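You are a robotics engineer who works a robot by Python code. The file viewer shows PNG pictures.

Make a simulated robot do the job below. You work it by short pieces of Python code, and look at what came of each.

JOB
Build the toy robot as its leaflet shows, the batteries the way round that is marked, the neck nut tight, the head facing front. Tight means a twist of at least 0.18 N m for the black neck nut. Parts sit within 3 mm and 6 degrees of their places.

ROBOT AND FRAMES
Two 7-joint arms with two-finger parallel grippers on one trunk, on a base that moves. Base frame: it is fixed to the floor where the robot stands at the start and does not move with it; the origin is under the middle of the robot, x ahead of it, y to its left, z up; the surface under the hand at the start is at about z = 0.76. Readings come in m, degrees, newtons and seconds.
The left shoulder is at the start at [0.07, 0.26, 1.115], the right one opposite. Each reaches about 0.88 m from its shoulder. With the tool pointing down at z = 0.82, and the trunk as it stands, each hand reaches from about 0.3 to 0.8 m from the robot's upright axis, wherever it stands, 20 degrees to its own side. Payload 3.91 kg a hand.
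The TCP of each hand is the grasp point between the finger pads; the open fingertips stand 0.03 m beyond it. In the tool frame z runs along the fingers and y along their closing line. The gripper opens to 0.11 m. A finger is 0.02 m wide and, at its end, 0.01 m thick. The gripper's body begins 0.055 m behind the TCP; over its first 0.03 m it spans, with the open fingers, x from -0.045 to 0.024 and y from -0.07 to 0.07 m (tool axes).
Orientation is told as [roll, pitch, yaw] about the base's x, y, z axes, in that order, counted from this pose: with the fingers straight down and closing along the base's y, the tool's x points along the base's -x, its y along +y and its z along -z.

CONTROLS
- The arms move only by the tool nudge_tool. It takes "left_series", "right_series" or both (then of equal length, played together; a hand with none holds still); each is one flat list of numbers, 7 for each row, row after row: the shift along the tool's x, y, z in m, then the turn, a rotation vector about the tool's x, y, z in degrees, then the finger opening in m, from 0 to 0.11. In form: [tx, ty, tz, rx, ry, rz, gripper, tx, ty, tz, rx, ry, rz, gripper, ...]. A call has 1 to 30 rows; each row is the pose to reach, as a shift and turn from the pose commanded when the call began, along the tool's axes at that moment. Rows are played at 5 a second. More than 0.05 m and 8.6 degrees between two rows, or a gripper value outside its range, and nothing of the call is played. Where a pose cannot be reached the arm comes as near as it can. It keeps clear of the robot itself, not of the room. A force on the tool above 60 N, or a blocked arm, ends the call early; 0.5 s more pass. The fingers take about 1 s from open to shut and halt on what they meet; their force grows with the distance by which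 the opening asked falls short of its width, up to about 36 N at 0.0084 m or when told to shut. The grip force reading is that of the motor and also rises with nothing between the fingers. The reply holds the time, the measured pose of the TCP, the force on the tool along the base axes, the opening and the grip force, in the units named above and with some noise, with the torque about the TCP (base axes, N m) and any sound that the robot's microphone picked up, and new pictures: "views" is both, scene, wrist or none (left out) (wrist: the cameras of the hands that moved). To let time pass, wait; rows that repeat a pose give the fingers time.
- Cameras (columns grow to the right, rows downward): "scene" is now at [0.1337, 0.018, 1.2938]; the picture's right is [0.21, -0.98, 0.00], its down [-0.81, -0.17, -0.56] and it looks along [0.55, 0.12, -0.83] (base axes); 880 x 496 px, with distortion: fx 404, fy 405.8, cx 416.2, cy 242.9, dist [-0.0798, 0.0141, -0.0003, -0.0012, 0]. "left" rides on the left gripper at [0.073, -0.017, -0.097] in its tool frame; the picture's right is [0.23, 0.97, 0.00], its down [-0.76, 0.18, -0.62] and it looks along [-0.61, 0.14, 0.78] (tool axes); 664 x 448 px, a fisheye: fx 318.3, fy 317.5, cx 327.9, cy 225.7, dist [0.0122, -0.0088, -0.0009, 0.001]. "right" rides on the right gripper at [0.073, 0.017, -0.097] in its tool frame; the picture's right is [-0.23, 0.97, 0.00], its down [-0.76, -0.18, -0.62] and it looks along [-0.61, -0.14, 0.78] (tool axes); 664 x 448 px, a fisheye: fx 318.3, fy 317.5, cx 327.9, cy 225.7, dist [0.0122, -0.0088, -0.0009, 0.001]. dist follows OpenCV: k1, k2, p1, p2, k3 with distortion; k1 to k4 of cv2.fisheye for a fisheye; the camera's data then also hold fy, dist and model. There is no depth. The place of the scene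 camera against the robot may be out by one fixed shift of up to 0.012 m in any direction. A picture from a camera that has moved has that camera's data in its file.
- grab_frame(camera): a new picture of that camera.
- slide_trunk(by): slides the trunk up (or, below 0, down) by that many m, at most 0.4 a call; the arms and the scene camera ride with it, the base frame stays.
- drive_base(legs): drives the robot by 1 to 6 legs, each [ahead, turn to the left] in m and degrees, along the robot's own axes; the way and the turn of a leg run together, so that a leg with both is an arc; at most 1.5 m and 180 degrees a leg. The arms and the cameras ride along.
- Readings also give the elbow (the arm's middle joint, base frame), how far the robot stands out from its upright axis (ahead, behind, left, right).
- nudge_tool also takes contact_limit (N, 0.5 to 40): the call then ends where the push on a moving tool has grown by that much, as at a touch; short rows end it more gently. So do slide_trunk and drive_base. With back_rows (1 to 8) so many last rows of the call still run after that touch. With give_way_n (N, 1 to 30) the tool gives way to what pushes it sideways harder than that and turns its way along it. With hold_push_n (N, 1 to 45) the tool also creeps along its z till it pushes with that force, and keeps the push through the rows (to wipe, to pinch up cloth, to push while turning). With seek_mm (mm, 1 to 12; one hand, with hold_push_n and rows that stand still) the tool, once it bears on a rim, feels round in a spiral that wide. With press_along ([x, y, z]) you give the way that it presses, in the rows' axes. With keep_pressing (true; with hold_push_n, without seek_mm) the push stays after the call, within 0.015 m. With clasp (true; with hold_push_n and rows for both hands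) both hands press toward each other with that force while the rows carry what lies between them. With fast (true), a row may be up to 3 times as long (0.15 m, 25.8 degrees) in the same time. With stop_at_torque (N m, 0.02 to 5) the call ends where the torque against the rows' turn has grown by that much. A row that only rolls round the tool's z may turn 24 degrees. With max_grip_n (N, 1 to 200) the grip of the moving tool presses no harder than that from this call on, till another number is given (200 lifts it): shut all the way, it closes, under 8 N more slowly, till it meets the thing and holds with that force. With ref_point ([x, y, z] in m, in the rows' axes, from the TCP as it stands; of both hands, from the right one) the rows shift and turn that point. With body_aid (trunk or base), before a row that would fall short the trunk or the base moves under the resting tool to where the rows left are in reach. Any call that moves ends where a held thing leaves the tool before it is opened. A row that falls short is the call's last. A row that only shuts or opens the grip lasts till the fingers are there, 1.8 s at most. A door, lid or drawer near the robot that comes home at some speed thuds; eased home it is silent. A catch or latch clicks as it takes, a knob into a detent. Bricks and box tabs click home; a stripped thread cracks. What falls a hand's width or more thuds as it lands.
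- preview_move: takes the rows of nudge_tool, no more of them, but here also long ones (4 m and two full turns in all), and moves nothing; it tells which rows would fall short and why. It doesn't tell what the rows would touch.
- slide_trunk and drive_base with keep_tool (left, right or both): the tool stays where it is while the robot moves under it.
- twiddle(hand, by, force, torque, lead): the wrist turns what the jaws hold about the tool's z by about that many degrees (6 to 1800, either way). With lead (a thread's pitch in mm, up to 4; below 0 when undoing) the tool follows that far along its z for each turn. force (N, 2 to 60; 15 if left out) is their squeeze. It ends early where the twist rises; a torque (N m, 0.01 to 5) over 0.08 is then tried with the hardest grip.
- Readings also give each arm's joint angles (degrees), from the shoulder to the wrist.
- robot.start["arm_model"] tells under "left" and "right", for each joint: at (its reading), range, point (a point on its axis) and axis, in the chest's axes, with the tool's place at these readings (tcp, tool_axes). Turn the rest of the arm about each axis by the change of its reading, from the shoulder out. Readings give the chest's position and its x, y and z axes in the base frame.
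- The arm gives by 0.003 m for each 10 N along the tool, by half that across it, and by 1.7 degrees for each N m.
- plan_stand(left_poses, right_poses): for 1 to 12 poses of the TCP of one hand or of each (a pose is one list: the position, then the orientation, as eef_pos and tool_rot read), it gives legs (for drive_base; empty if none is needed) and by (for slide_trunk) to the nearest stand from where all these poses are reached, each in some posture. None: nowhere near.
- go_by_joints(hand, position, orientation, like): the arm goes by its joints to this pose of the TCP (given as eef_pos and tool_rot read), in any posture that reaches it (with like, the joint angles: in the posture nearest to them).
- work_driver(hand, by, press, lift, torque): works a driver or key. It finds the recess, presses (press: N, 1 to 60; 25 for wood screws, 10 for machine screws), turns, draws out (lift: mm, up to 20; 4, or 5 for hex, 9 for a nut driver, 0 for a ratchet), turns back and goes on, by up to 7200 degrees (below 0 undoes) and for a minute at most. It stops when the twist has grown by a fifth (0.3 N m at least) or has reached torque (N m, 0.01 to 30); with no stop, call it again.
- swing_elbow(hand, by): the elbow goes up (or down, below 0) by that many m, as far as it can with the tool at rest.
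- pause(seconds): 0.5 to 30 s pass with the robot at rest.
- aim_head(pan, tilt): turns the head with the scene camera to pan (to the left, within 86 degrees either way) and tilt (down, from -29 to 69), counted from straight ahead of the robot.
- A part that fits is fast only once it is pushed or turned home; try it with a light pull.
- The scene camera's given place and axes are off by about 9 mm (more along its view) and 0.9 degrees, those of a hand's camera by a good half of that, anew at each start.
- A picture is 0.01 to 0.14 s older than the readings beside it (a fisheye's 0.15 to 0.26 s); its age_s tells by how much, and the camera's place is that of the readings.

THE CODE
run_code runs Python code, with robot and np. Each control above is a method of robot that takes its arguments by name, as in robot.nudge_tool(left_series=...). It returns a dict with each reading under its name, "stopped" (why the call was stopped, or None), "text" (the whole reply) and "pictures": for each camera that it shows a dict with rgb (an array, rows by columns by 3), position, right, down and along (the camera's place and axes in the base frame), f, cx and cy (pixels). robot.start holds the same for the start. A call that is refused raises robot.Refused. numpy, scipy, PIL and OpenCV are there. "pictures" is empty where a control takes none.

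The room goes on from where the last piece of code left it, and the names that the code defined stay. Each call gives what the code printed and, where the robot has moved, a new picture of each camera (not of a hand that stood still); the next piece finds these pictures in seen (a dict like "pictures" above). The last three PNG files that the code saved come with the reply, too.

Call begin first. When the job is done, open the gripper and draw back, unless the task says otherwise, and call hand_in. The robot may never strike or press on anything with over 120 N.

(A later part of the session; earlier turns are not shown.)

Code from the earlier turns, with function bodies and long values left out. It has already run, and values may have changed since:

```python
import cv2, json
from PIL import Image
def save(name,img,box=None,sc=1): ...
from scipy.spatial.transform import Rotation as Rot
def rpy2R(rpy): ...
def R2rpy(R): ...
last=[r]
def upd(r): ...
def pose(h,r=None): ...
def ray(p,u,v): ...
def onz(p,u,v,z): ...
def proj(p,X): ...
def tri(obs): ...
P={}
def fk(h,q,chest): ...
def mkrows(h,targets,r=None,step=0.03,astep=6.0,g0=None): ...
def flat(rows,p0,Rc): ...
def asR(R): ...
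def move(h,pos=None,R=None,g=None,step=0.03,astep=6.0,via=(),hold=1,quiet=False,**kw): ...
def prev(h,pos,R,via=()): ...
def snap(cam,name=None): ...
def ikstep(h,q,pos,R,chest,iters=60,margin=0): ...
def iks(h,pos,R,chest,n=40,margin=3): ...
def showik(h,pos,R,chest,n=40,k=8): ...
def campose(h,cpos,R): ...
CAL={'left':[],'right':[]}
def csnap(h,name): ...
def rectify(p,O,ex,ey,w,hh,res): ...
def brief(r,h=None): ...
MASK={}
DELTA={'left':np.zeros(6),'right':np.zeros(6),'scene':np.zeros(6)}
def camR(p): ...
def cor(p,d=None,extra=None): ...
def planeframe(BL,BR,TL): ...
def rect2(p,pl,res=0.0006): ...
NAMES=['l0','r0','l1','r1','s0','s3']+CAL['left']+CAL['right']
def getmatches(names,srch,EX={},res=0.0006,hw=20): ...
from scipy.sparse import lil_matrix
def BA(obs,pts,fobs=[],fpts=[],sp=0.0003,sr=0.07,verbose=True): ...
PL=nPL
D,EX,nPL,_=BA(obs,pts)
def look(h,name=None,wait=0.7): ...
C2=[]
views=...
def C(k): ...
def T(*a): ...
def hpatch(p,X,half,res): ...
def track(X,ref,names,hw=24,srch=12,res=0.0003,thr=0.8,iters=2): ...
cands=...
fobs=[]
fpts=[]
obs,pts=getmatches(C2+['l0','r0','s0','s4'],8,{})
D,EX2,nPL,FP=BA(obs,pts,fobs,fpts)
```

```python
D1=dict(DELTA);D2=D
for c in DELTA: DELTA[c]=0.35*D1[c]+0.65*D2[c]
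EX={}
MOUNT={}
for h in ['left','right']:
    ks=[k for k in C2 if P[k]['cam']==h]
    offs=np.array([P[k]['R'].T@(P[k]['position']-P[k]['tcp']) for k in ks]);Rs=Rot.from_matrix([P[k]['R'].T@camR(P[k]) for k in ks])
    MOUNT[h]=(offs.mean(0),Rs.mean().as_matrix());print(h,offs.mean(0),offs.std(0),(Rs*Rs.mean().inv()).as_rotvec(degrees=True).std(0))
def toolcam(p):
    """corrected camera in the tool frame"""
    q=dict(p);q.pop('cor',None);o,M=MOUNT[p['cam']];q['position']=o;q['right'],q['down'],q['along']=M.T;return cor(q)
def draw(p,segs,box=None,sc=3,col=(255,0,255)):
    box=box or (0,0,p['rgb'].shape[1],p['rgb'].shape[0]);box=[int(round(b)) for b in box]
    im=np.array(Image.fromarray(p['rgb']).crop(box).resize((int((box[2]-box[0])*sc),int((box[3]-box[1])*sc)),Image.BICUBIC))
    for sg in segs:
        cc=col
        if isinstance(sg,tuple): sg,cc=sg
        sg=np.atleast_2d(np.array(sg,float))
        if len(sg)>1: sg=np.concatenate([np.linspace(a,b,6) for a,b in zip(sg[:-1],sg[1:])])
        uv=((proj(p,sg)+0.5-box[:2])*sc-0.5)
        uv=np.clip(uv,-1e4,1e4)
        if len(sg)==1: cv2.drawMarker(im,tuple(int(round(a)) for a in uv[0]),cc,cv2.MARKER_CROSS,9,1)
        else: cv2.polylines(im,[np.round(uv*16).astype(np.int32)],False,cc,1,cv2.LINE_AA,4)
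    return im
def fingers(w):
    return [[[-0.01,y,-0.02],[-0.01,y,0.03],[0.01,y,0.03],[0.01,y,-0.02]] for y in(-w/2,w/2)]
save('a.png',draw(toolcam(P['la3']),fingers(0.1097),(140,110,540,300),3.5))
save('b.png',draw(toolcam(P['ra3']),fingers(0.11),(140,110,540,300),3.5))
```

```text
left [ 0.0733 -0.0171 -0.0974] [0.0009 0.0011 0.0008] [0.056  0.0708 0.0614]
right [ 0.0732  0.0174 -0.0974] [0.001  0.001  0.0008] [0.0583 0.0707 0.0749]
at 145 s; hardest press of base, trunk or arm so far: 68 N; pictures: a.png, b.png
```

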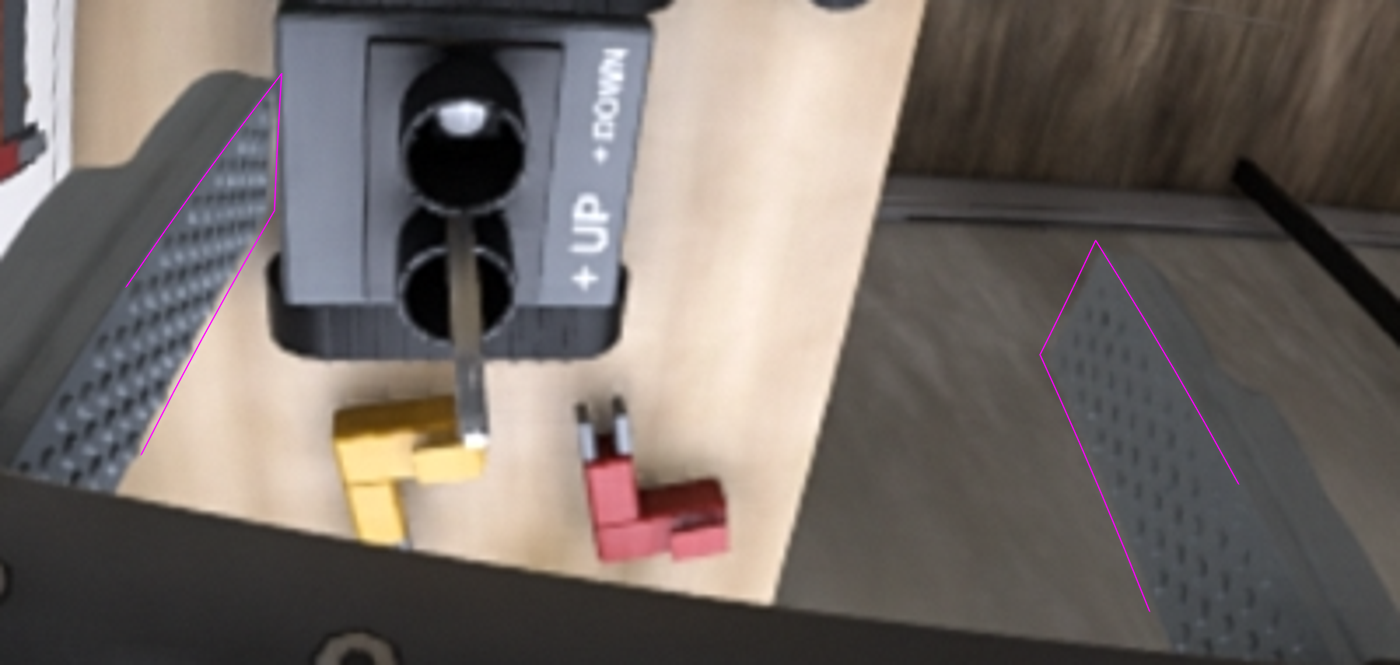

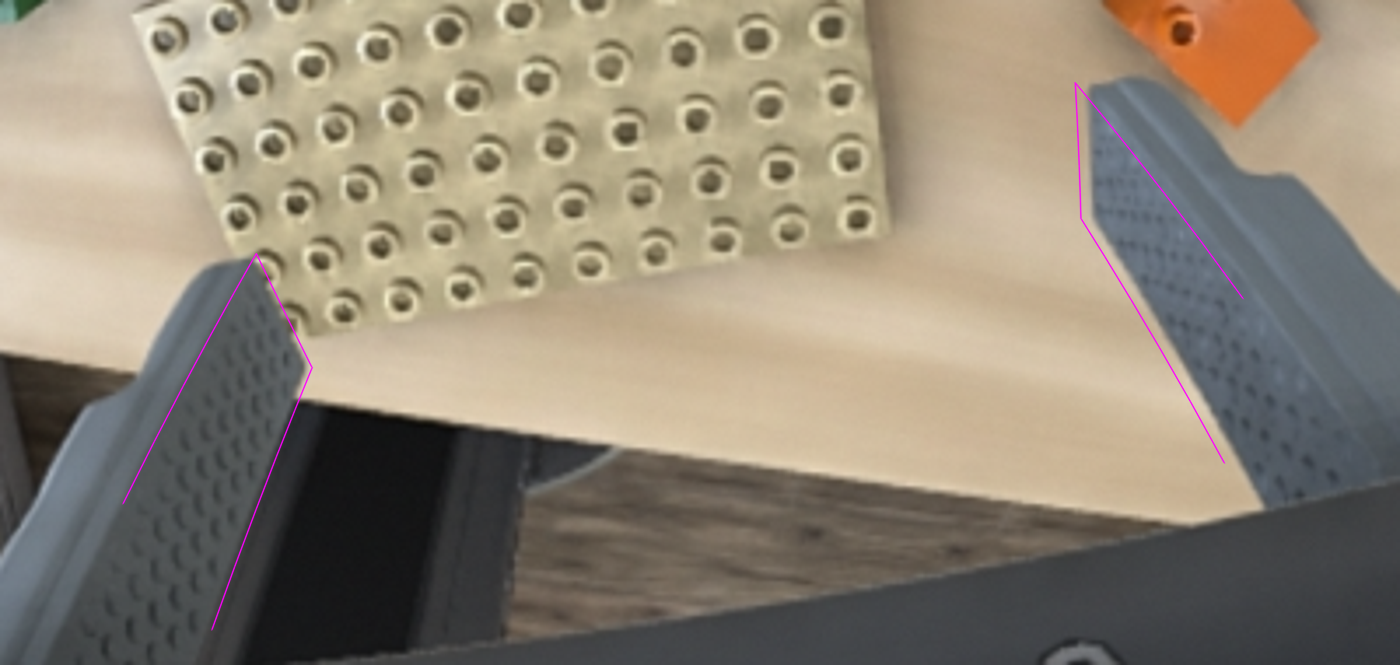

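```python
D3,EX3,_,FP3=BA(obs,pts,fobs,fpts,sp=0.001,sr=0.1,verbose=False)
for c in D3: print(c,(D3[c][:3]*1000).round(2),np.degrees(D3[c][3:]).round(2))
for k in C2:
    p=P[k];o,M=MOUNT[p['cam']]
    d=(p['tcp']+p['R']@o)-p['position'];dr=Rot.from_matrix(p['R']@M@camR(p).T).as_rotvec(degrees=True)
    print(k,'reading-cam',(d*1000).round(1),dr.round(2),' BA-cam',(camR(p)@EX3[k][:3]*1000).round(1),np.degrees(camR(p)@EX3[k][3:]).round(2))
```

```text
left [-4.34  4.3   3.4 ] [ 0.24 -0.14  0.47]
right [-1.07  3.03  3.78] [ 0.25 -0.09 -0.08]
scene [ 3.12  5.97 11.69] [-0.8   0.05  0.22]
ra0 reading-cam [ 0.7 -1.6  0.7] [ 0.06 -0.04 -0.06]  BA-cam [ 0.5 -0.5  0.5] [-0.    0.01 -0.01]
ra1 reading-cam [ 1.2 -1.7 -0.1] [ 0.01  0.04 -0.05]  BA-cam [ 0.1 -0.8  0.2] [-0.02 -0.04 -0.08]
ra2 reading-cam [ 0.6 -0.6 -1.3] [ 0.08 -0.07 -0.1 ]  BA-cam [-0.1  0.3  0.2] [-0.01 -0.   -0.05]
ra3 reading-cam [ 0.6 -0.6  0.7] [ 0.01 -0.03  0.01]  BA-cam [0.1 0.3 0.1] [ 0.01 -0.02  0.04]
ra4 reading-cam [ 2.1 -0.7 -0.6] [0.12 0.03 0.04]  BA-cam [ 1.   0.2 -0.1] [ 0.01 -0.05 -0.01]
ra5 reading-cam [-0.4 -0.7 -0.4] [-0.12 -0.07  0.07]  BA-cam [ 0.4 -0.8 -0.9] [-0.12  0.02  0.06]
ra6 reading-cam [ 0.7 -0.5  0.7] [ 0.14 -0.02 -0.02]  BA-cam [0.9 0.4 0.9] [ 0.05 -0.01 -0.02]
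ra7 reading-cam [ 1.2 -1.1  0.9] [-0.05 -0.06  0.12]  BA-cam [0.4 0.1 0.8] [ 0.01 -0.03  0.05]
ra8 reading-cam [ 0.8 -0.8 -0.6] [ 0.09 -0.    0.03]  BA-cam [-0.5 -0.3 -0.8] [ 0.04 -0.01  0.03]
la0 reading-cam [ 0.1 -0.1  0.6] [-0.03 -0.    0.04]  BA-cam [-0.5 -0.2 -0.4] [-0.02  0.    0.01]
la1 reading-cam [ 0.6 -1.6 -0.3] [-0.03  0.01 -0.04]  BA-cam [-0.4  0.3  0.6] [-0.02  0.02  0.05]
la2 reading-cam [ 2.1 -0.3  0.4] [-0.05 -0.06  0.01]  BA-cam [0.9 0.3 0.4] [ 0.06 -0.1  -0.01]
la3 reading-cam [-0.6 -0.6 -0.7] [0.19 0.03 0.08]  BA-cam [-1.3 -0.2 -0.5] [0.05 0.08 0.03]
la4 reading-cam [ 0.2 -0.9  0.1] [-0.    0.02 -0.01]  BA-cam [-0.4 -0.1 -0.2] [-0.02  0.03  0.01]
la5 reading-cam [-1.4 -0.8  1.5] [0.04 0.02 0.05]  BA-cam [-0.7 -0.3  0.6] [-0.03  0.02 -0.02]
la6 reading-cam [ 0.9 -1.3  0.7] [ 0.01 -0.02 -0.01]  BA-cam [0. 0. 0.] [ 0.   -0.   -0.03]
la7 reading-cam [ 0.  -1.3 -1.3] [-0.03  0.12 -0.16]  BA-cam [-0.7 -0.3 -0.8] [-0.03  0.1  -0.08]
la8 reading-cam [ 0.8  1.2 -0.5] [ 0.05  0.01 -0.05]  BA-cam [-0.   1.1 -0.1] [ 0.09  0.03 -0.07]
at 145 s; hardest press of base, trunk or arm so far: 68 N; pictures: none, as the robot has not moved
```

```python
MOUNT['left']=(np.array([0.0732,-0.0171,-0.0974]),MOUNT['left'][1]);MOUNT['right']=(np.array([0.0732,0.0171,-0.0974]),MOUNT['right'][1])
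BIAS=np.array([0.0006,-0.0008,0])
def avgpose(p):
    if p.get('avg'): return p
    p['avg']=True;p['pos_raw']=np.array(p['position']);p['M_raw']=camR(p)
    if p['cam']=='scene' or 'tcp' not in p:
        p['position']=p['pos_raw']+BIAS;return p
    o,M=MOUNT[p['cam']]
    p['position']=0.5*(p['pos_raw']+BIAS+p['tcp']+p['R']@o)
    Mm=Rot.from_matrix([p['M_raw'],p['R']@M]).mean().as_matrix();p['right'],p['down'],p['along']=Mm.T
    p['Rt']=Mm@M.T;p['pt']=p['position']-p['Rt']@o
    return p
for k in P: avgpose(P[k])
def look(h,name=None,wait=0.6):
    r=upd(robot.pause(seconds=wait))
    p=dict(robot.grab_frame(camera=h)['pictures'][h]);p['cam']=h
    if h!='scene': p['tcp'],p['R']=pose(h,r);p['w']=r[h+'_grip_width']
    avgpose(p)
    if name: P[name]=p
    return p
allv=C2+['l0','r0','s0','s4']+[k for k in CAL['left']+CAL['right'] if k not in('lw5','lw6','lv1','lw2','lw4')]
obs,pts=getmatches(allv,8,{});print(len(obs))
D,EX2,nPL,FP=BA(obs,pts,fobs,fpts,sp=0.0005,sr=0.05);print(FP)
DELTA.update(D);PL=nPL;EX=EX2
save('a.png',draw(toolcam(P['la3']),fingers(0.1097),(140,110,540,300),3.5))
save('b.png',draw(toolcam(P['ra3']),fingers(0.11),(140,110,540,300),3.5))
```

```text
1305
median px 0.07137481268678555 90% 0.14859661498073384
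left [-4.22  4.32  3.23] [ 0.24 -0.11  0.45] +- [0.19 0.33 0.32] [0.03 0.03 0.03]
right [-0.9   3.35  3.81] [ 0.27 -0.07 -0.14] +- [0.17 0.31 0.35] [0.02 0.03 0.03]
scene [ 3.5   5.73 11.62] [-0.85 -0.01  0.17] +- [0.8  0.97 0.57] [0.09 0.07 0.05]
l0 [ 0.5  0.6 -0.2] [-0.01  0.03 -0.04] | la0 [-0.7 -0.2  0.7] [-0.01 -0.02 -0.  ]
la1 [-0.9  0.5 -0. ] [-0.03 -0.02 -0.03] | la2 [-0.6  0.3 -0.1] [-0.01 -0.04 -0.03]
la3 [ 0.7 -0.5  0.3] [0.   0.04 0.02] | la4 [-0.   0.2  0.2] [-0.02  0.    0.  ]
la5 [-0.2  0.1  0.3] [-0.02 -0.02  0.  ] | la6 [ 0.1 -0.6  0. ] [ 0.02 -0.03 -0.02]
la7 [ 0.1 -0.4 -0.5] [ 0.04 -0.01 -0.05] | la8 [ 0.2 -0.5 -0.1] [0.04 0.01 0.03]
lf0 [-0.1 -1.1  0.5] [ 0.03 -0.01  0.01] | lf1 [-1.4 -0.8 -0.3] [0.03 0.   0.03]
lf2 [0.1 0.  0.1] [-0.01  0.01  0.02] | lf3 [1.3 0.1 0.2] [ 0.01 -0.   -0.03]
lv0 [-0.2  0.1 -0.2] [-0.01 -0.02  0.03] | lv2 [ 0.3  0.7 -0.5] [0.01 0.03 0.05]
lv3 [0.2 0.8 0.2] [-0.05  0.01 -0.03] | lw0 [0.1 1.  0. ] [-0.03  0.02  0.04]
lw1 [ 0.3 -0.3 -0.3] [ 0.01  0.02 -0.  ] | lw3 [ 0.1 -0.3 -0.1] [ 0.01 -0.    0.01]
r0 [ 0.  -0.7  0.1] [ 0.02 -0.01  0.01] | ra0 [-0.2 -0.  -0.2] [0.02 0.   0.01]
ra1 [-0.  -0.2 -0.5] [ 0.   -0.04  0.02] | ra2 [-0.3  0.5 -0.4] [-0.   -0.    0.01]
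ra3 [-0.4 -0.4  0.1] [ 0.01 -0.   -0.02] | ra4 [ 0.3 -0.2 -0.4] [0.01 0.01 0.02]
ra5 [ 0.2 -0.2  1.1] [-0.03  0.01 -0.04] | ra6 [0.8 0.5 0.3] [-0.01  0.    0.03]
ra7 [ 0.3 -0.2 -0.4] [ 0.01  0.02 -0.01] | ra8 [-0.4 -0.5  0.2] [ 0.01 -0.01 -0.02]
rv0 [-0.3  0.4  0.5] [-0.    0.01  0.04] | rv1 [-0.3  0.1  0.4] [ 0.02 -0.01 -0.01]
rv2 [0.3 0.2 0.4] [-0.02  0.04 -0.04] | rv3 [0.  0.4 0.4] [-0.02 -0.01  0.01]
rv4 [ 0.1 -0.4 -0.7] [ 0.03 -0.02  0.01] | rv5 [-0.2 -0.2 -1. ] [-0.02 -0.03 -0.01]
rv6 [ 0.4  0.4 -0.4] [-0.04  0.01  0.02] | rv7 [-0.4  0.5  0.4] [ 0.01  0.01 -0.03]
s0 [-0.1 -0.   0.2] [ 0.   -0.01  0.01] | s4 [ 0.2  0.1 -0.1] [-0.01  0.01 -0.01]
[[ 0.4099  0.1523  0.8008]
 [ 0.4085  0.1344  0.8008]
 [ 0.4035  0.0985  0.8006]
 [ 0.3351  0.0682  0.7725]
 [ 0.4423  0.0949  0.8067]
 [ 0.4466  0.1331  0.806 ]
 [ 0.3468 -0.0719  0.7708]
 [ 0.3634 -0.0715  0.7707]
 [ 0.4579  0.0008  0.784 ]
 [ 0.4125 -0.0064  0.7766]]
at 145 s; hardest press of base, trunk or arm so far: 68 N; pictures: a.png, b.png
```

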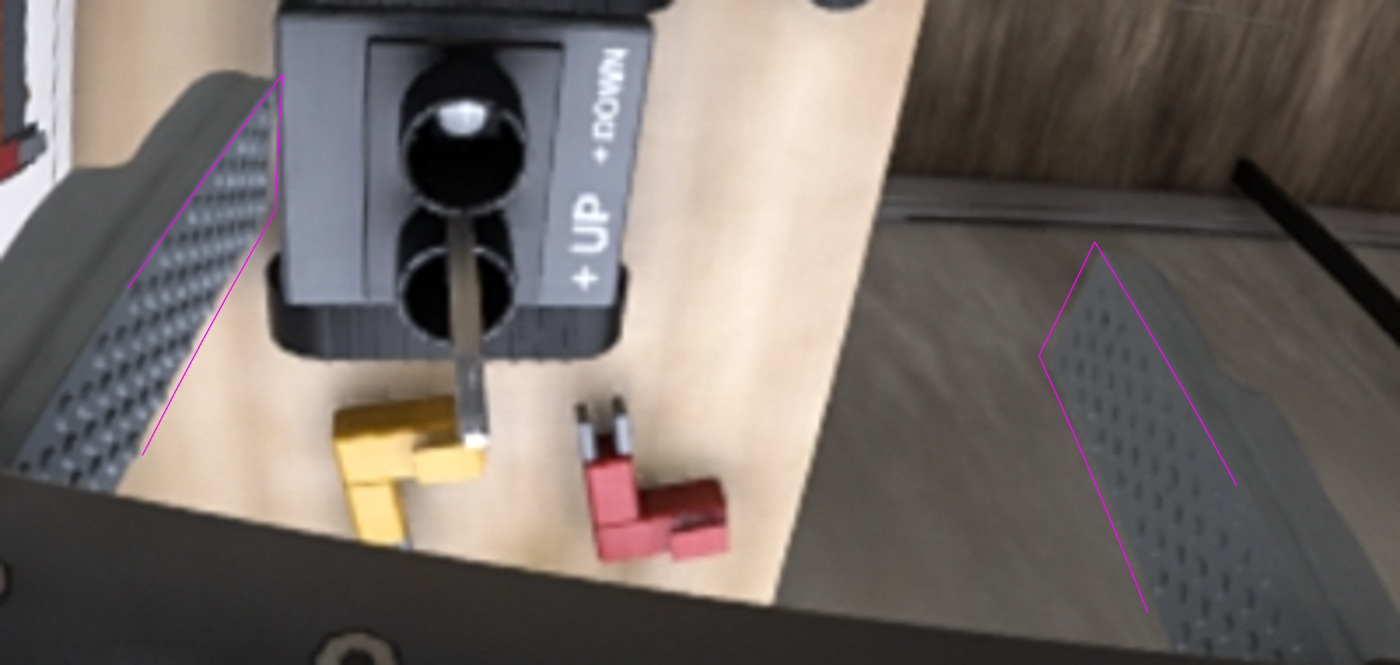

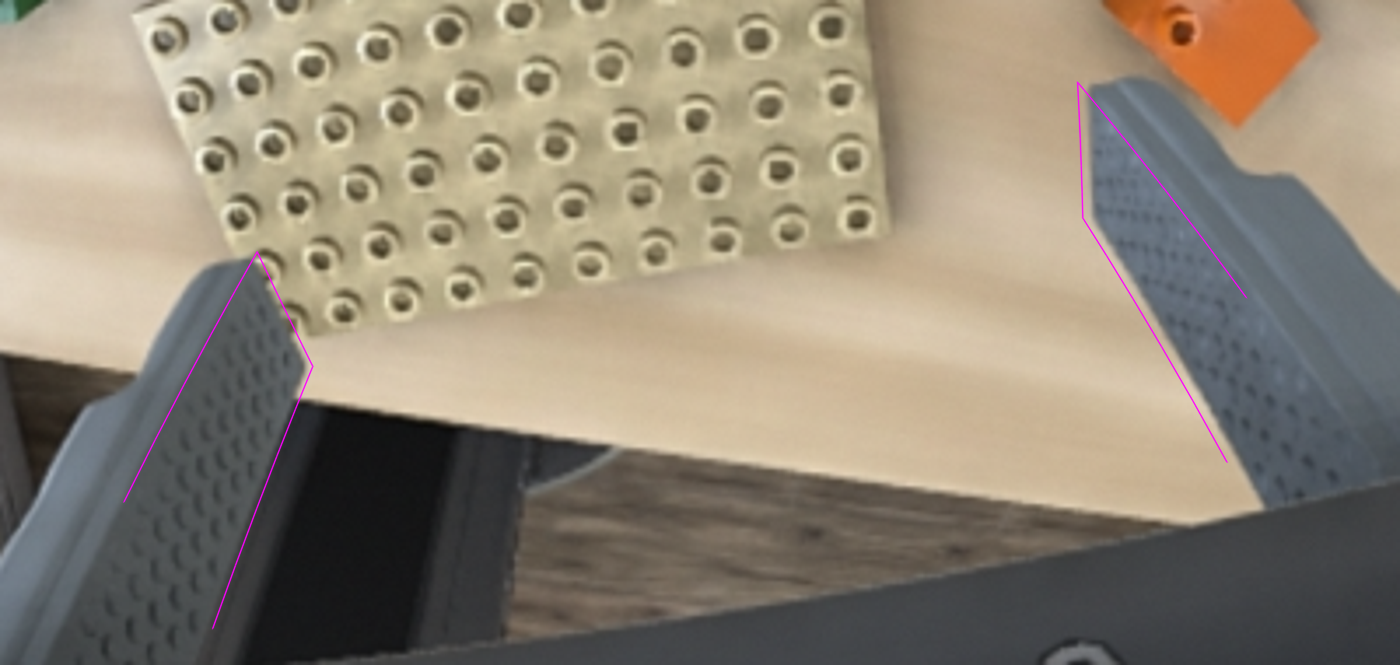

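```python
def circ(c,r,n=24,ax=None):
    a=np.linspace(0,2*np.pi,n+1)
    if ax is None: e1,e2=np.array([1.,0,0]),np.array([0,1.,0])
    else:
        ax=np.array(ax,float);e1=np.cross(ax,[0.3,0.5,0.8]);e1/=np.linalg.norm(e1);e2=np.cross(ax,e1)
    return np.array(c)+r*(np.cos(a)[:,None]*e1+np.sin(a)[:,None]*e2)
def Rz(a): return Rot.from_euler('z',a,degrees=True).as_matrix()
def rect(c,lx,ly,yaw=0): return np.array(c)+np.array([[-1,-1,0],[1,-1,0],[1,1,0],[-1,1,0],[-1,-1,0]])*[lx/2,ly/2,0]@Rz(yaw).T
def topview(p,c,size,res=0.0002,grid=0.01,segs=(),yaw=0):
    """rectified at height c[2]; up = +x, left = +y (of a frame turned by yaw)"""
    c=np.array(c,float);n=int(size/res/2);g=np.arange(-n,n+1)*res;Q=Rz(yaw)
    W=c+g[:,None,None]*(-Q[:,0])+g[None,:,None]*(-Q[:,1])
    uv=proj(p,W.reshape(-1,3)).reshape(len(g),len(g),2).astype(np.float32)
    im=cv2.remap(p['rgb'],uv[...,0],uv[...,1],cv2.INTER_CUBIC)
    if grid:
        for a in np.arange(-int(size/2/grid),int(size/2/grid)+1):
            for b in np.arange(-int(size/2/grid),int(size/2/grid)+1):
                cv2.drawMarker(im,(int(round(n+a*grid/res)),int(round(n+b*grid/res))),(255,0,0) if a==0 and b==0 else (0,255,255),cv2.MARKER_CROSS,11 if a==0 and b==0 else 3,1)
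    for sg in segs:
        d=(np.array(sg)-c)@Q;cv2.polylines(im,[np.round(np.stack([n-d[:,1]/res,n-d[:,0]/res],1)*16).astype(np.int32)],False,(255,0,255),1,cv2.LINE_AA,4)
    return im
def tile(ims,nc):
    hh=max(i.shape[0] for i in ims);ww=max(i.shape[1] for i in ims);nr=(len(ims)+nc-1)//nc
    o=np.zeros((hh*nr,ww*nc,3),np.uint8)
    for i,im in enumerate(ims): o[i//nc*hh:i//nc*hh+im.shape[0],i%nc*ww:i%nc*ww+im.shape[1]]=im
    return o
def around(p,X,half,segs=(),size=450,gam=1):
    u,v=proj(p,X)[0];u=int(round(u));v=int(round(v))
    if gam!=1: p=dict(p);p['rgb']=(255*(p['rgb']/255.)**gam).astype(np.uint8)
    return draw(p,segs,(u-half,v-half,u+half,v+half),size/(2*half))
rodtop,e=T('la1',409,146.5,'la2',287.5,124.5,'la6',361.5,124,'la3',276,236,'la8',235,154);print(rodtop,e)
print('w1',T('la1',365,95,'la6',373,79,'la3',270.5,193),'w2',T('la1',410,115,'la6',330,102,'la3',272.5,153,'la2',315,76))
for k in['lw2','lw3','lw4','lv1']: pass
print('torso',T('lv1',339,90.5,'lw3',292,183.5,'lw4',345,149.5,'la1',91.5,83,'la8',543,65))
tc=[T('lv1',327,27.5,'lw4',349,199.5,'lw3',341,205,'lw2',227,194),T('lv1',273,78,'lw4',400,170,'lw3',334,147,'lw2',269,157),T('lv1',351,153,'lw4',342,91.5,'lw3',239,163,'lw2',194,85),T('lv1',402,105.5,'lw4',290.5,130,'lw3',256,215,'lw2',155,131)]
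for t in tc: print(t)
save('a.png',tile([topview(dict(C(k),rgb=(255*(P[k]['rgb']/255.)**0.6).astype(np.uint8)),[0.4443,0.114,0.8008],0.14,0.00022,yaw=-6.5) for k in['la1','la2','la3','la6']],2))
```

```text
[0.4443 0.116  0.9068] [0.2, 0.6, 0.5, 0.2, 0.3]
w1 (array([0.4473, 0.1357, 0.8267]), [1.4, 0.5, 1.3]) w2 (array([0.4426, 0.0964, 0.8282]), [1.0, 0.7, 0.4, 0.8])
torso (array([0.4275, 0.3803, 0.8294]), [0.2, 0.5, 0.4, 0.6, 0.8])
(array([0.3785, 0.3818, 0.8307]), [0.5, 0.6, 1.8, 2.3])
(array([0.4062, 0.3349, 0.828 ]), [0.1, 0.1, 0.4, 0.4])
(array([0.4768, 0.3783, 0.8287]), [0.3, 1.0, 0.1, 0.6])
(array([0.4482, 0.4253, 0.8294]), [0.1, 0.7, 0.9, 0.3])
at 145 s; hardest press of base, trunk or arm so far: 68 N; pictures: a.png
```

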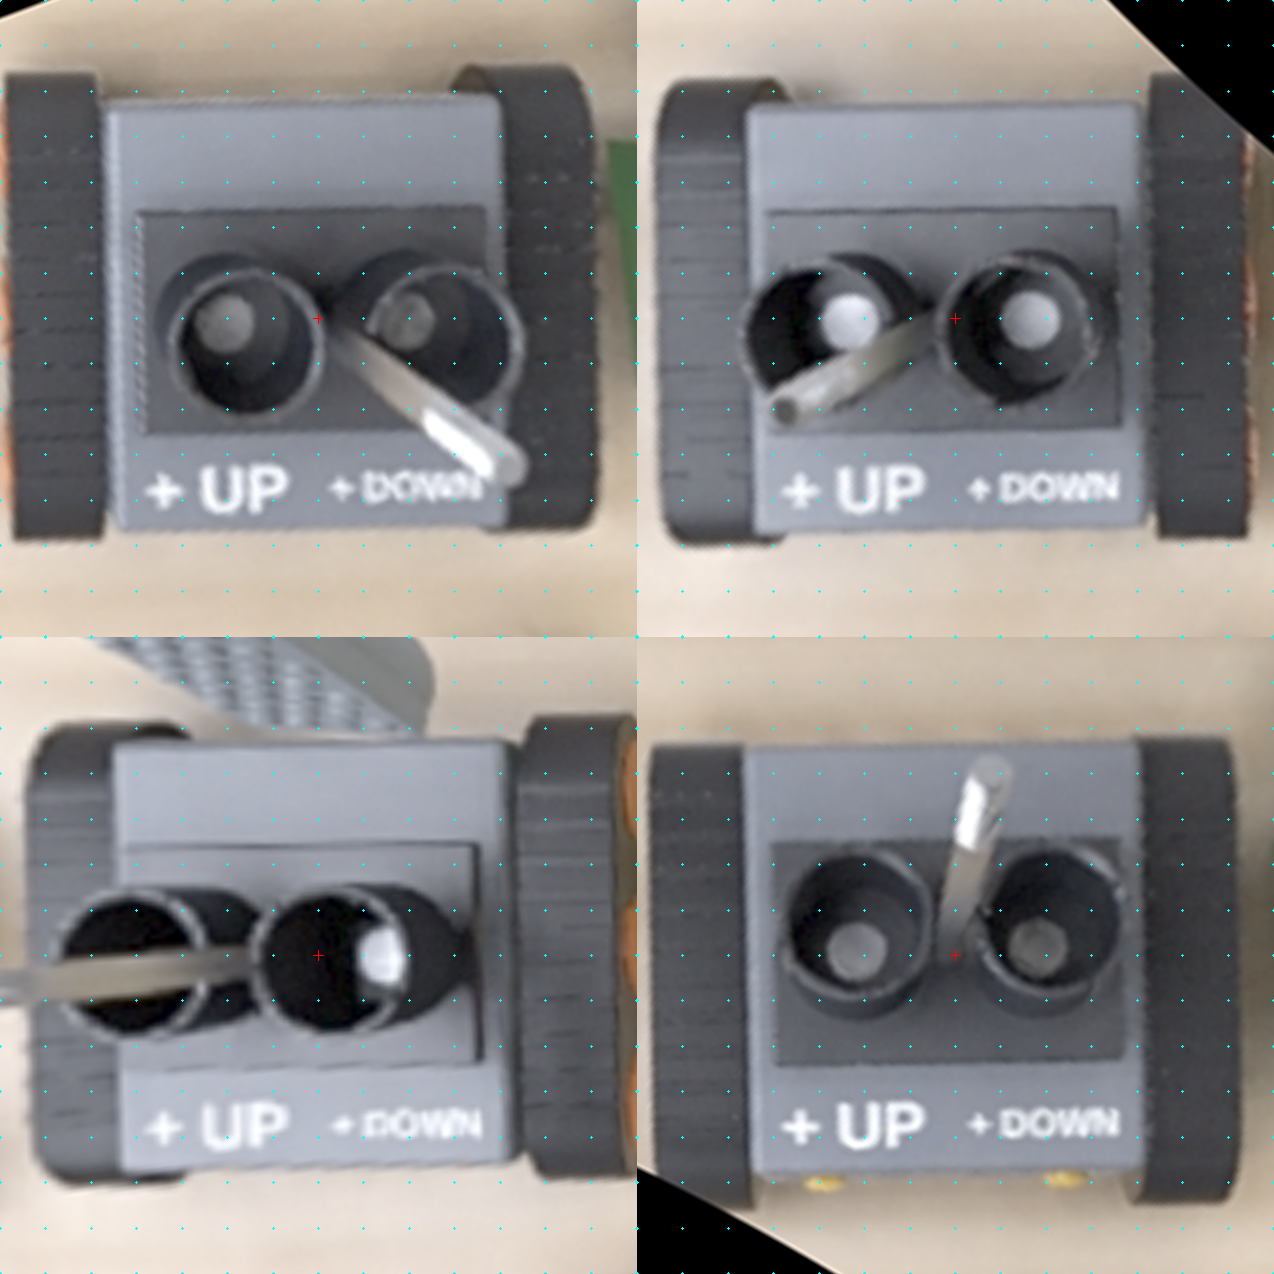

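```python
def onplane(p,u,v,O,n):
    o,d=ray(p,u,v);return o+d*((O-o)@n)/(d@n)
for nm,k,u,v,i in [('toyTL','l2',431,73,0),('toyTL','l1',370,243,0),('toyTR','r1',370,235,0),('toyTR','r2',313,27,0),('toyBL','l1',391,100,0),('toyBR','r1',361,85,0),('dinoTL','r1',344,219,1),('dinoTR','r1',108,250,1),('dinoBL','r1',328,72,1),('dinoBR','r1',133,115,1)]:
    print(nm,onplane(C(k),u,v,PL[i][0],PL[i][3]))
for n,(u,v,z) in dict(plate=(392,97,.77),bat1=(401,146,.785),bat2=(406,165,.785),tb1=(451,20,.76),tb2=(446,227,.76),footL=(329,38,.76),footR=(358,233,.76),toyfoot=(346,21,.76)).items(): print(n,onz(C('r2'),u,v,z))
for n,(u,v,z) in dict(bridge=(445,41,.768),head=(417,129,.80),corner=(486,5,.76),tb=(360,280,.76),green=(422,85,.77),lime=(388,168,.78)).items(): print(n,onz(C('l2'),u,v,z))
print('table FL',onz(C('lw4'),237,205,.76),onz(C('lw3'),326,270,.76),'FR',onz(C('r0'),21,68,.76),'left edge',onz(C('lw4'),199,3,.76))
print('col',T('la1',308,204,'la2',444,160),T('la1',376,219,'la2',501,114))
print('legs',onz(C('s0'),283,380,0),onz(C('s0'),590,470,0))
print('ant',T('lv1',432,249,'lw3',130.5,174,'la8',568,201),T('lv1',422,233,'lw3',145,160,'la8',553,191))
print('sill',T('lv0',515,250,'lf3',537,215))
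save('a.png',P['lv0']['rgb'],None,2);save('b.png',P['la2']['rgb'],None,1)
```

```text
toyTL [0.7744 0.3684 1.0277]
toyTL [0.7723 0.3696 1.0237]
toyTR [ 0.6788 -0.0404  1.0275]
toyTR [ 0.6804 -0.0397  1.0299]
toyBL [0.6228 0.4005 0.7594]
toyBR [ 0.5333 -0.0039  0.7676]
dinoTL [ 0.6436 -0.0708  1.0264]
dinoTR [ 0.6157 -0.4866  1.0261]
dinoBL [ 0.4952 -0.0588  0.7683]
dinoBR [ 0.4549 -0.4985  0.7494]
plate [ 0.7709 -0.1959  0.77  ]
bat1 [ 0.7724 -0.2868  0.785 ]
bat2 [ 0.7775 -0.3282  0.785 ]
tb1 [ 0.8977 -0.073   0.76  ]
tb2 [ 0.8629 -0.5231  0.76  ]
footL [ 0.6867 -0.0734  0.76  ]
footR [ 0.6572 -0.4933  0.76  ]
toyfoot [ 0.7203 -0.0505  0.76  ]
bridge [0.8732 0.4069 0.768 ]
head [0.8667 0.2434 0.8   ]
corner [0.9278 0.5007 0.76  ]
tb [ 0.8916 -0.1909  0.76  ]
green [0.8586 0.3174 0.77  ]
lime [0.8472 0.1464 0.78  ]
table FL [0.3346 0.5411 0.76  ] [0.33   0.5367 0.76  ] FR [ 0.2674 -0.4767  0.76  ] left edge [0.5873 0.524  0.76  ]
col (array([-0.0544,  0.1117,  0.2615]), [0.6, 0.6]) (array([-0.0554, -0.1109,  0.2692]), [0.4, 0.4])
legs [0.3746 0.4963 0.    ] [ 0.3108 -0.4545  0.    ]
ant (array([0.589 , 0.4394, 0.8135]), [0.4, 0.1, 0.4]) (array([0.5887, 0.4402, 0.7804]), [1.7, 0.4, 2.1])
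sill (array([0.5718, 0.3858, 0.9769]), [25.1, 25.1])
at 145 s; hardest press of base, trunk or arm so far: 68 N; pictures: a.png, b.png
```

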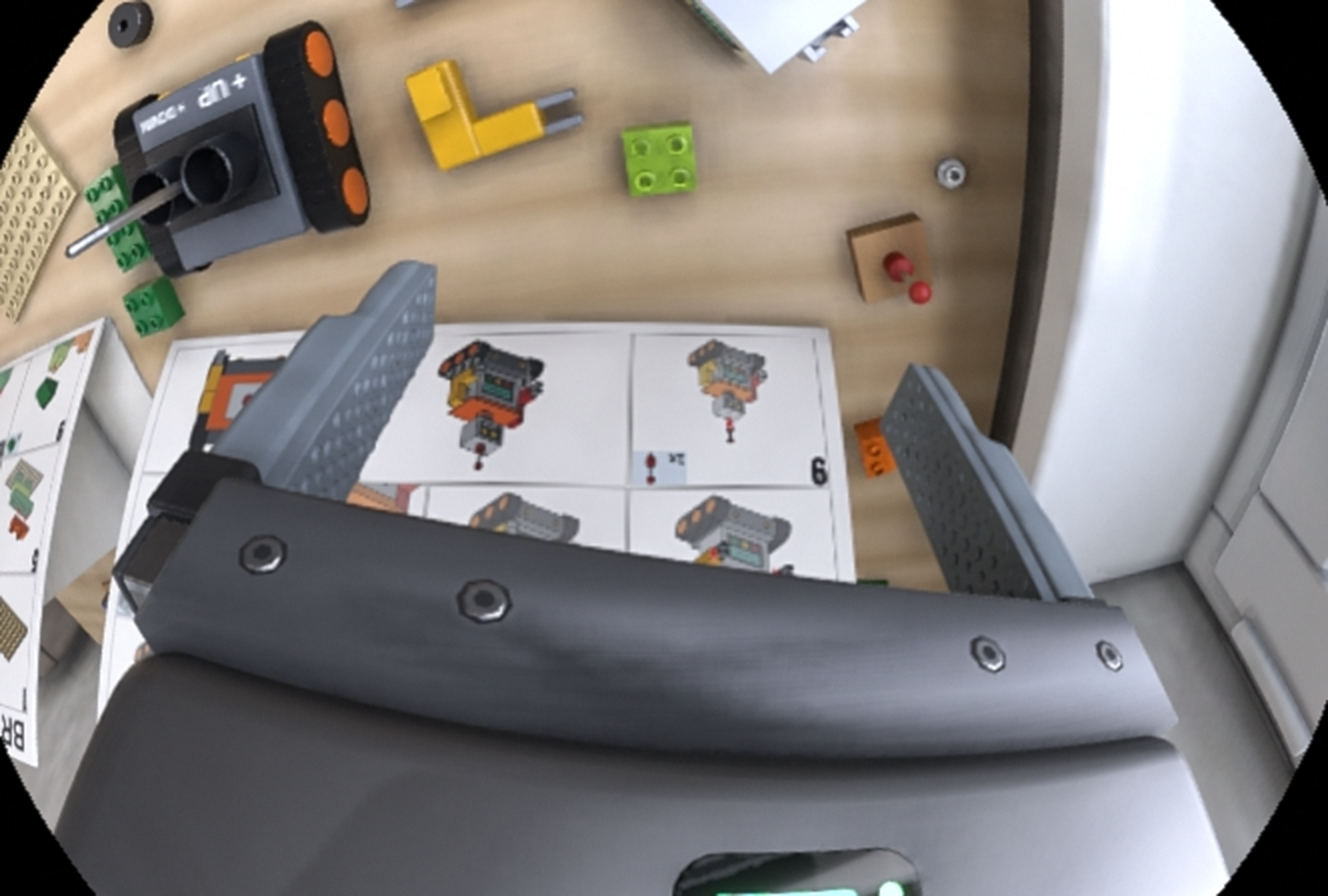

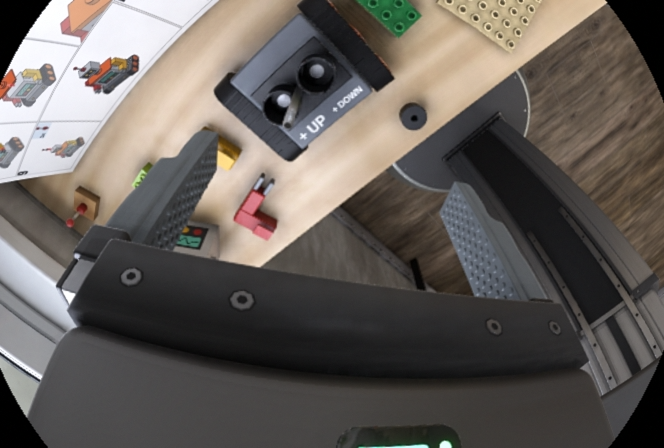

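```python
print('sill',T('s0',240,42,'l1',409,205,'lv0',515,250)) 
print('sill2',T('s1',275,194,'l1',409,205))
r=move('right',[0.45,-0.2,1.08],[0,0,-200],astep=8)
r=move('right',[0.42,-0.2,1.08],[0,40,-200],astep=8)
look('right','rb0')
r=move('right',[0.42,-0.12,1.08],[45,0,-270],astep=8)
look('right','rb1')
def chestT(r): return np.array(r['chest position']),np.array(r['chest axes']).T
def links(h,q,cp,cR):
    t,R,pts,ax=fk(h,q,np.zeros(3));return cR@t+cp,cR@R,pts@cR.T+cp,ax@cR.T
r=last[0];t,R,pts,ax=links('left',r['left_joint angles'],*chestT(r))
def sph(p,c,rad): 
    d=c-p['position'];return circ(c,rad,ax=d/np.linalg.norm(d))
for nm,k in[('a.png','rb0'),('b.png','rb1')]:
    p=C(k);save(nm,draw(p,[np.r_[pts,[t]]]+[sph(p,pts[3],0.075),sph(p,pts[4],0.06),sph(p,pts[5],0.05),sph(p,pts[6],0.045),sph(p,(pts[3]+pts[4])/2,0.045)],sc=2))
```

```text
sill (array([0.7813, 0.5048, 0.8401]), [25.5, 29.9, 47.6])
sill2 (array([0.811 , 0.4916, 0.8297]), [0.8, 0.8])
right t 148.6 pos [0.4497, -0.1985, 1.0802] rot [0.2, 0.3, 160.0] F [0.6, 0.0, 0.2] M [0.02, 0.01, 0.0] w 0.11 gf 0.1 q [124, 28, -112, 121, -71, 23, 20] elb [0.36, -0.42, 1.4] out 0.437
right t 151.2 pos [0.4238, -0.2007, 1.0786] rot [1.0, 31.3, 160.3] F [-0.1, 0.1, -0.6] M [-0.02, 0.02, 0.01] w 0.11 gf 0.1 q [151, -4, -146, 144, -37, -11, 49] elb [0.28, -0.22, 1.53] out 0.438
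  >> right hand out of reach, approached as far as the arm can: row 5 (row 5: joint 3, 4 at its end (1 is at the shoulder); short by 0.006 m and 9.0 degrees)
right t 155.5 pos [0.4193, -0.1191, 1.0793] rot [45.1, 0.1, 89.8] F [0.0, 0.6, -0.2] M [-0.01, 0.02, 0.0] w 0.11 gf 0.0 q [120, 5, -130, 91, -67, 74, 73] elb [0.4, -0.27, 1.38] out 0.437
at 156 s; hardest press of base, trunk or arm so far: 68 N; pictures: scene, right, a.png, b.png
```

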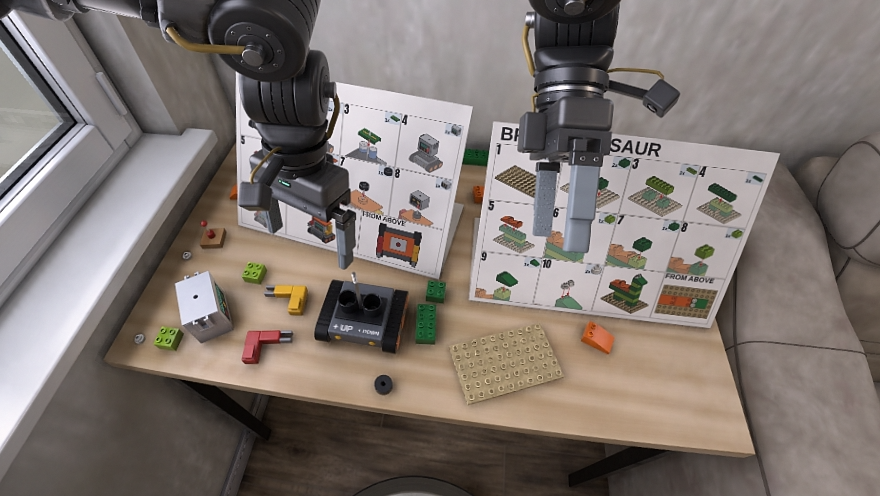

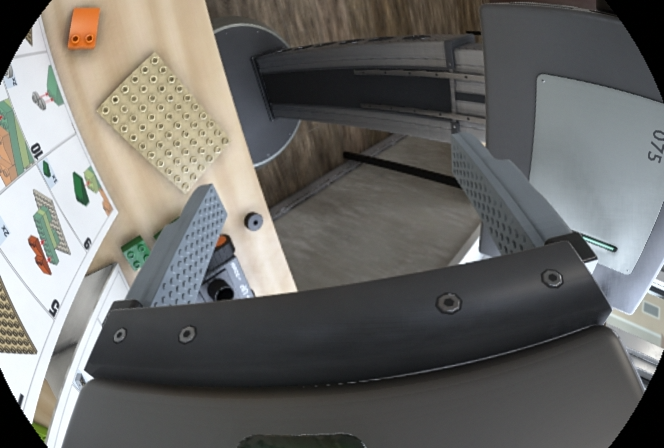

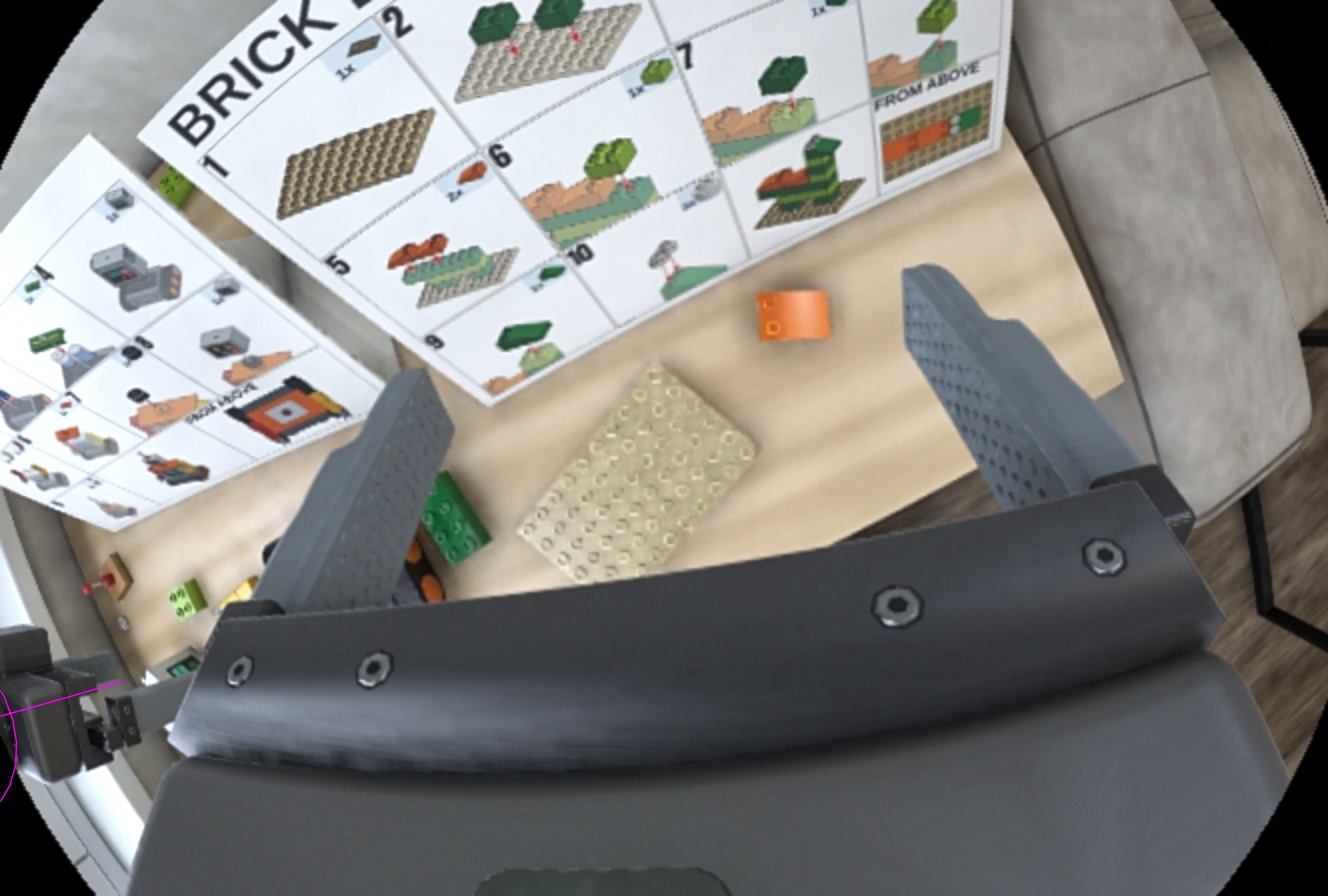

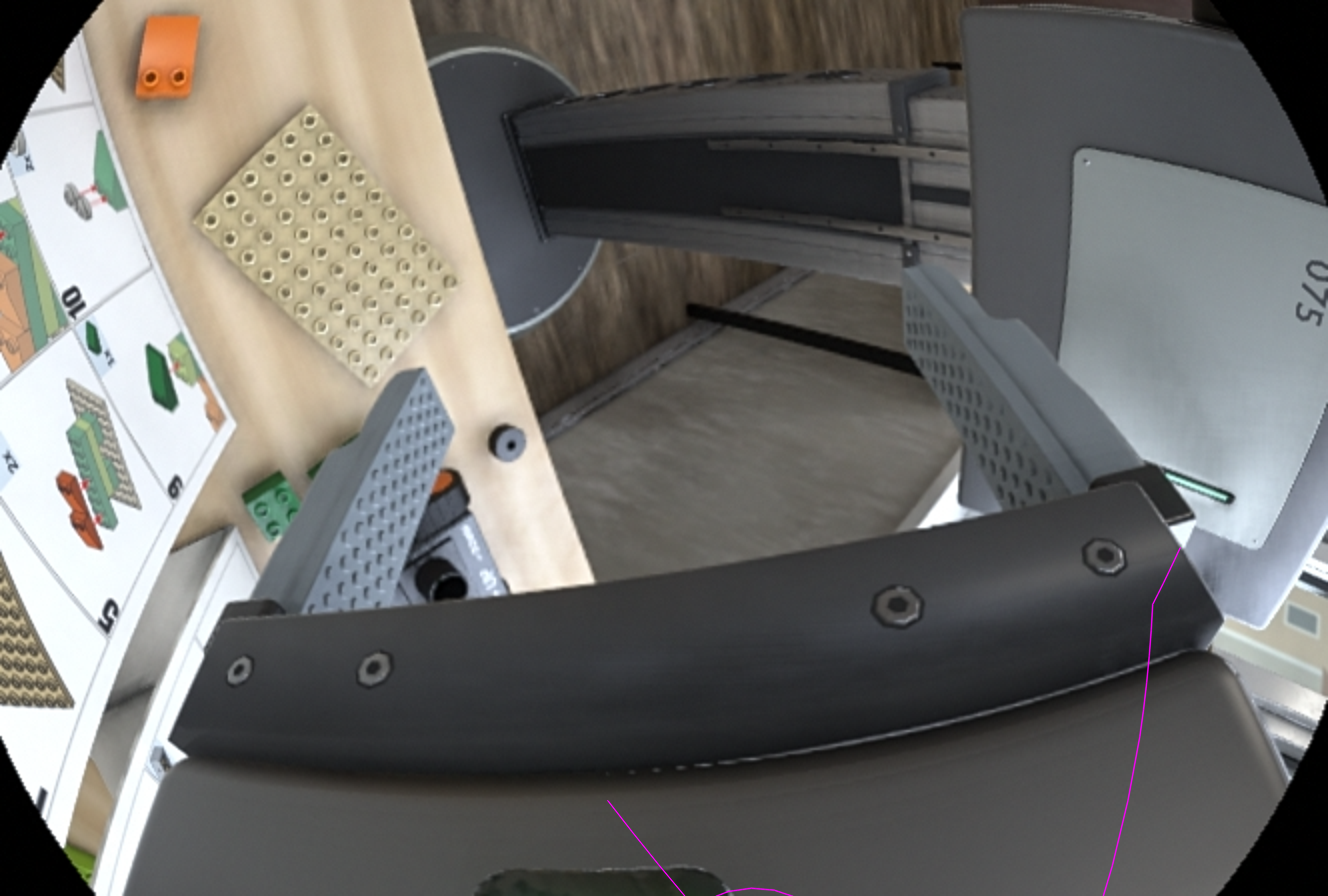

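```python
p=C('rb1')
for x in (0.10,0.13,0.16,0.19):
    print(x,onplane(p,481,5,np.array([x,0,0]),np.array([1.,0,0])),onplane(p,480,253,np.array([x,0,0]),np.array([1.,0,0])))
r=move('right',[0.45,-0.2,1.08],[0,0,-180],astep=8)
r=upd(robot.aim_head(pan=10,tilt=20));look('scene','s5')
r=last[0];segs=[];p=C('s5')
for h in['left','right']:
    t,R,pts,ax=links(h,r[h+'_joint angles'],*chestT(r))
    segs+=[np.r_[pts[3:],[t]]]+[sph(p,pts[3],0.075),sph(p,pts[4],0.06),sph(p,pts[5],0.05),sph(p,pts[6],0.045),sph(p,(pts[3]+pts[4])/2,0.045),sph(p,t+R@MOUNT[h][0],0.025)]
    for zz in(-0.055,-0.115):
        segs.append(t+rect([-0.01,0,zz],0.07,0.14)@R.T)
save('a.png',draw(p,segs,sc=1.7))
```

```text
0.1 [ 0.1    -0.1746  1.0243] [0.1    0.2087 1.0239]
0.13 [ 0.13   -0.1757  1.035 ] [0.13   0.1772 1.0346]
0.16 [ 0.16   -0.1767  1.0456] [0.16   0.1456 1.0453]
0.19 [ 0.19   -0.1777  1.0563] [0.19   0.1141 1.056 ]
right t 159.4 pos [0.4505, -0.2002, 1.0808] rot [0.2, 0.0, -179.9] F [0.4, 0.1, -0.4] M [0.0, 0.02, -0.01] w 0.11 gf 0.0 q [133, 25, -126, 121, -57, 25, 1] elb [0.34, -0.4, 1.44] out 0.437
at 161 s; hardest press of base, trunk or arm so far: 68 N; pictures: scene, right, a.png
```

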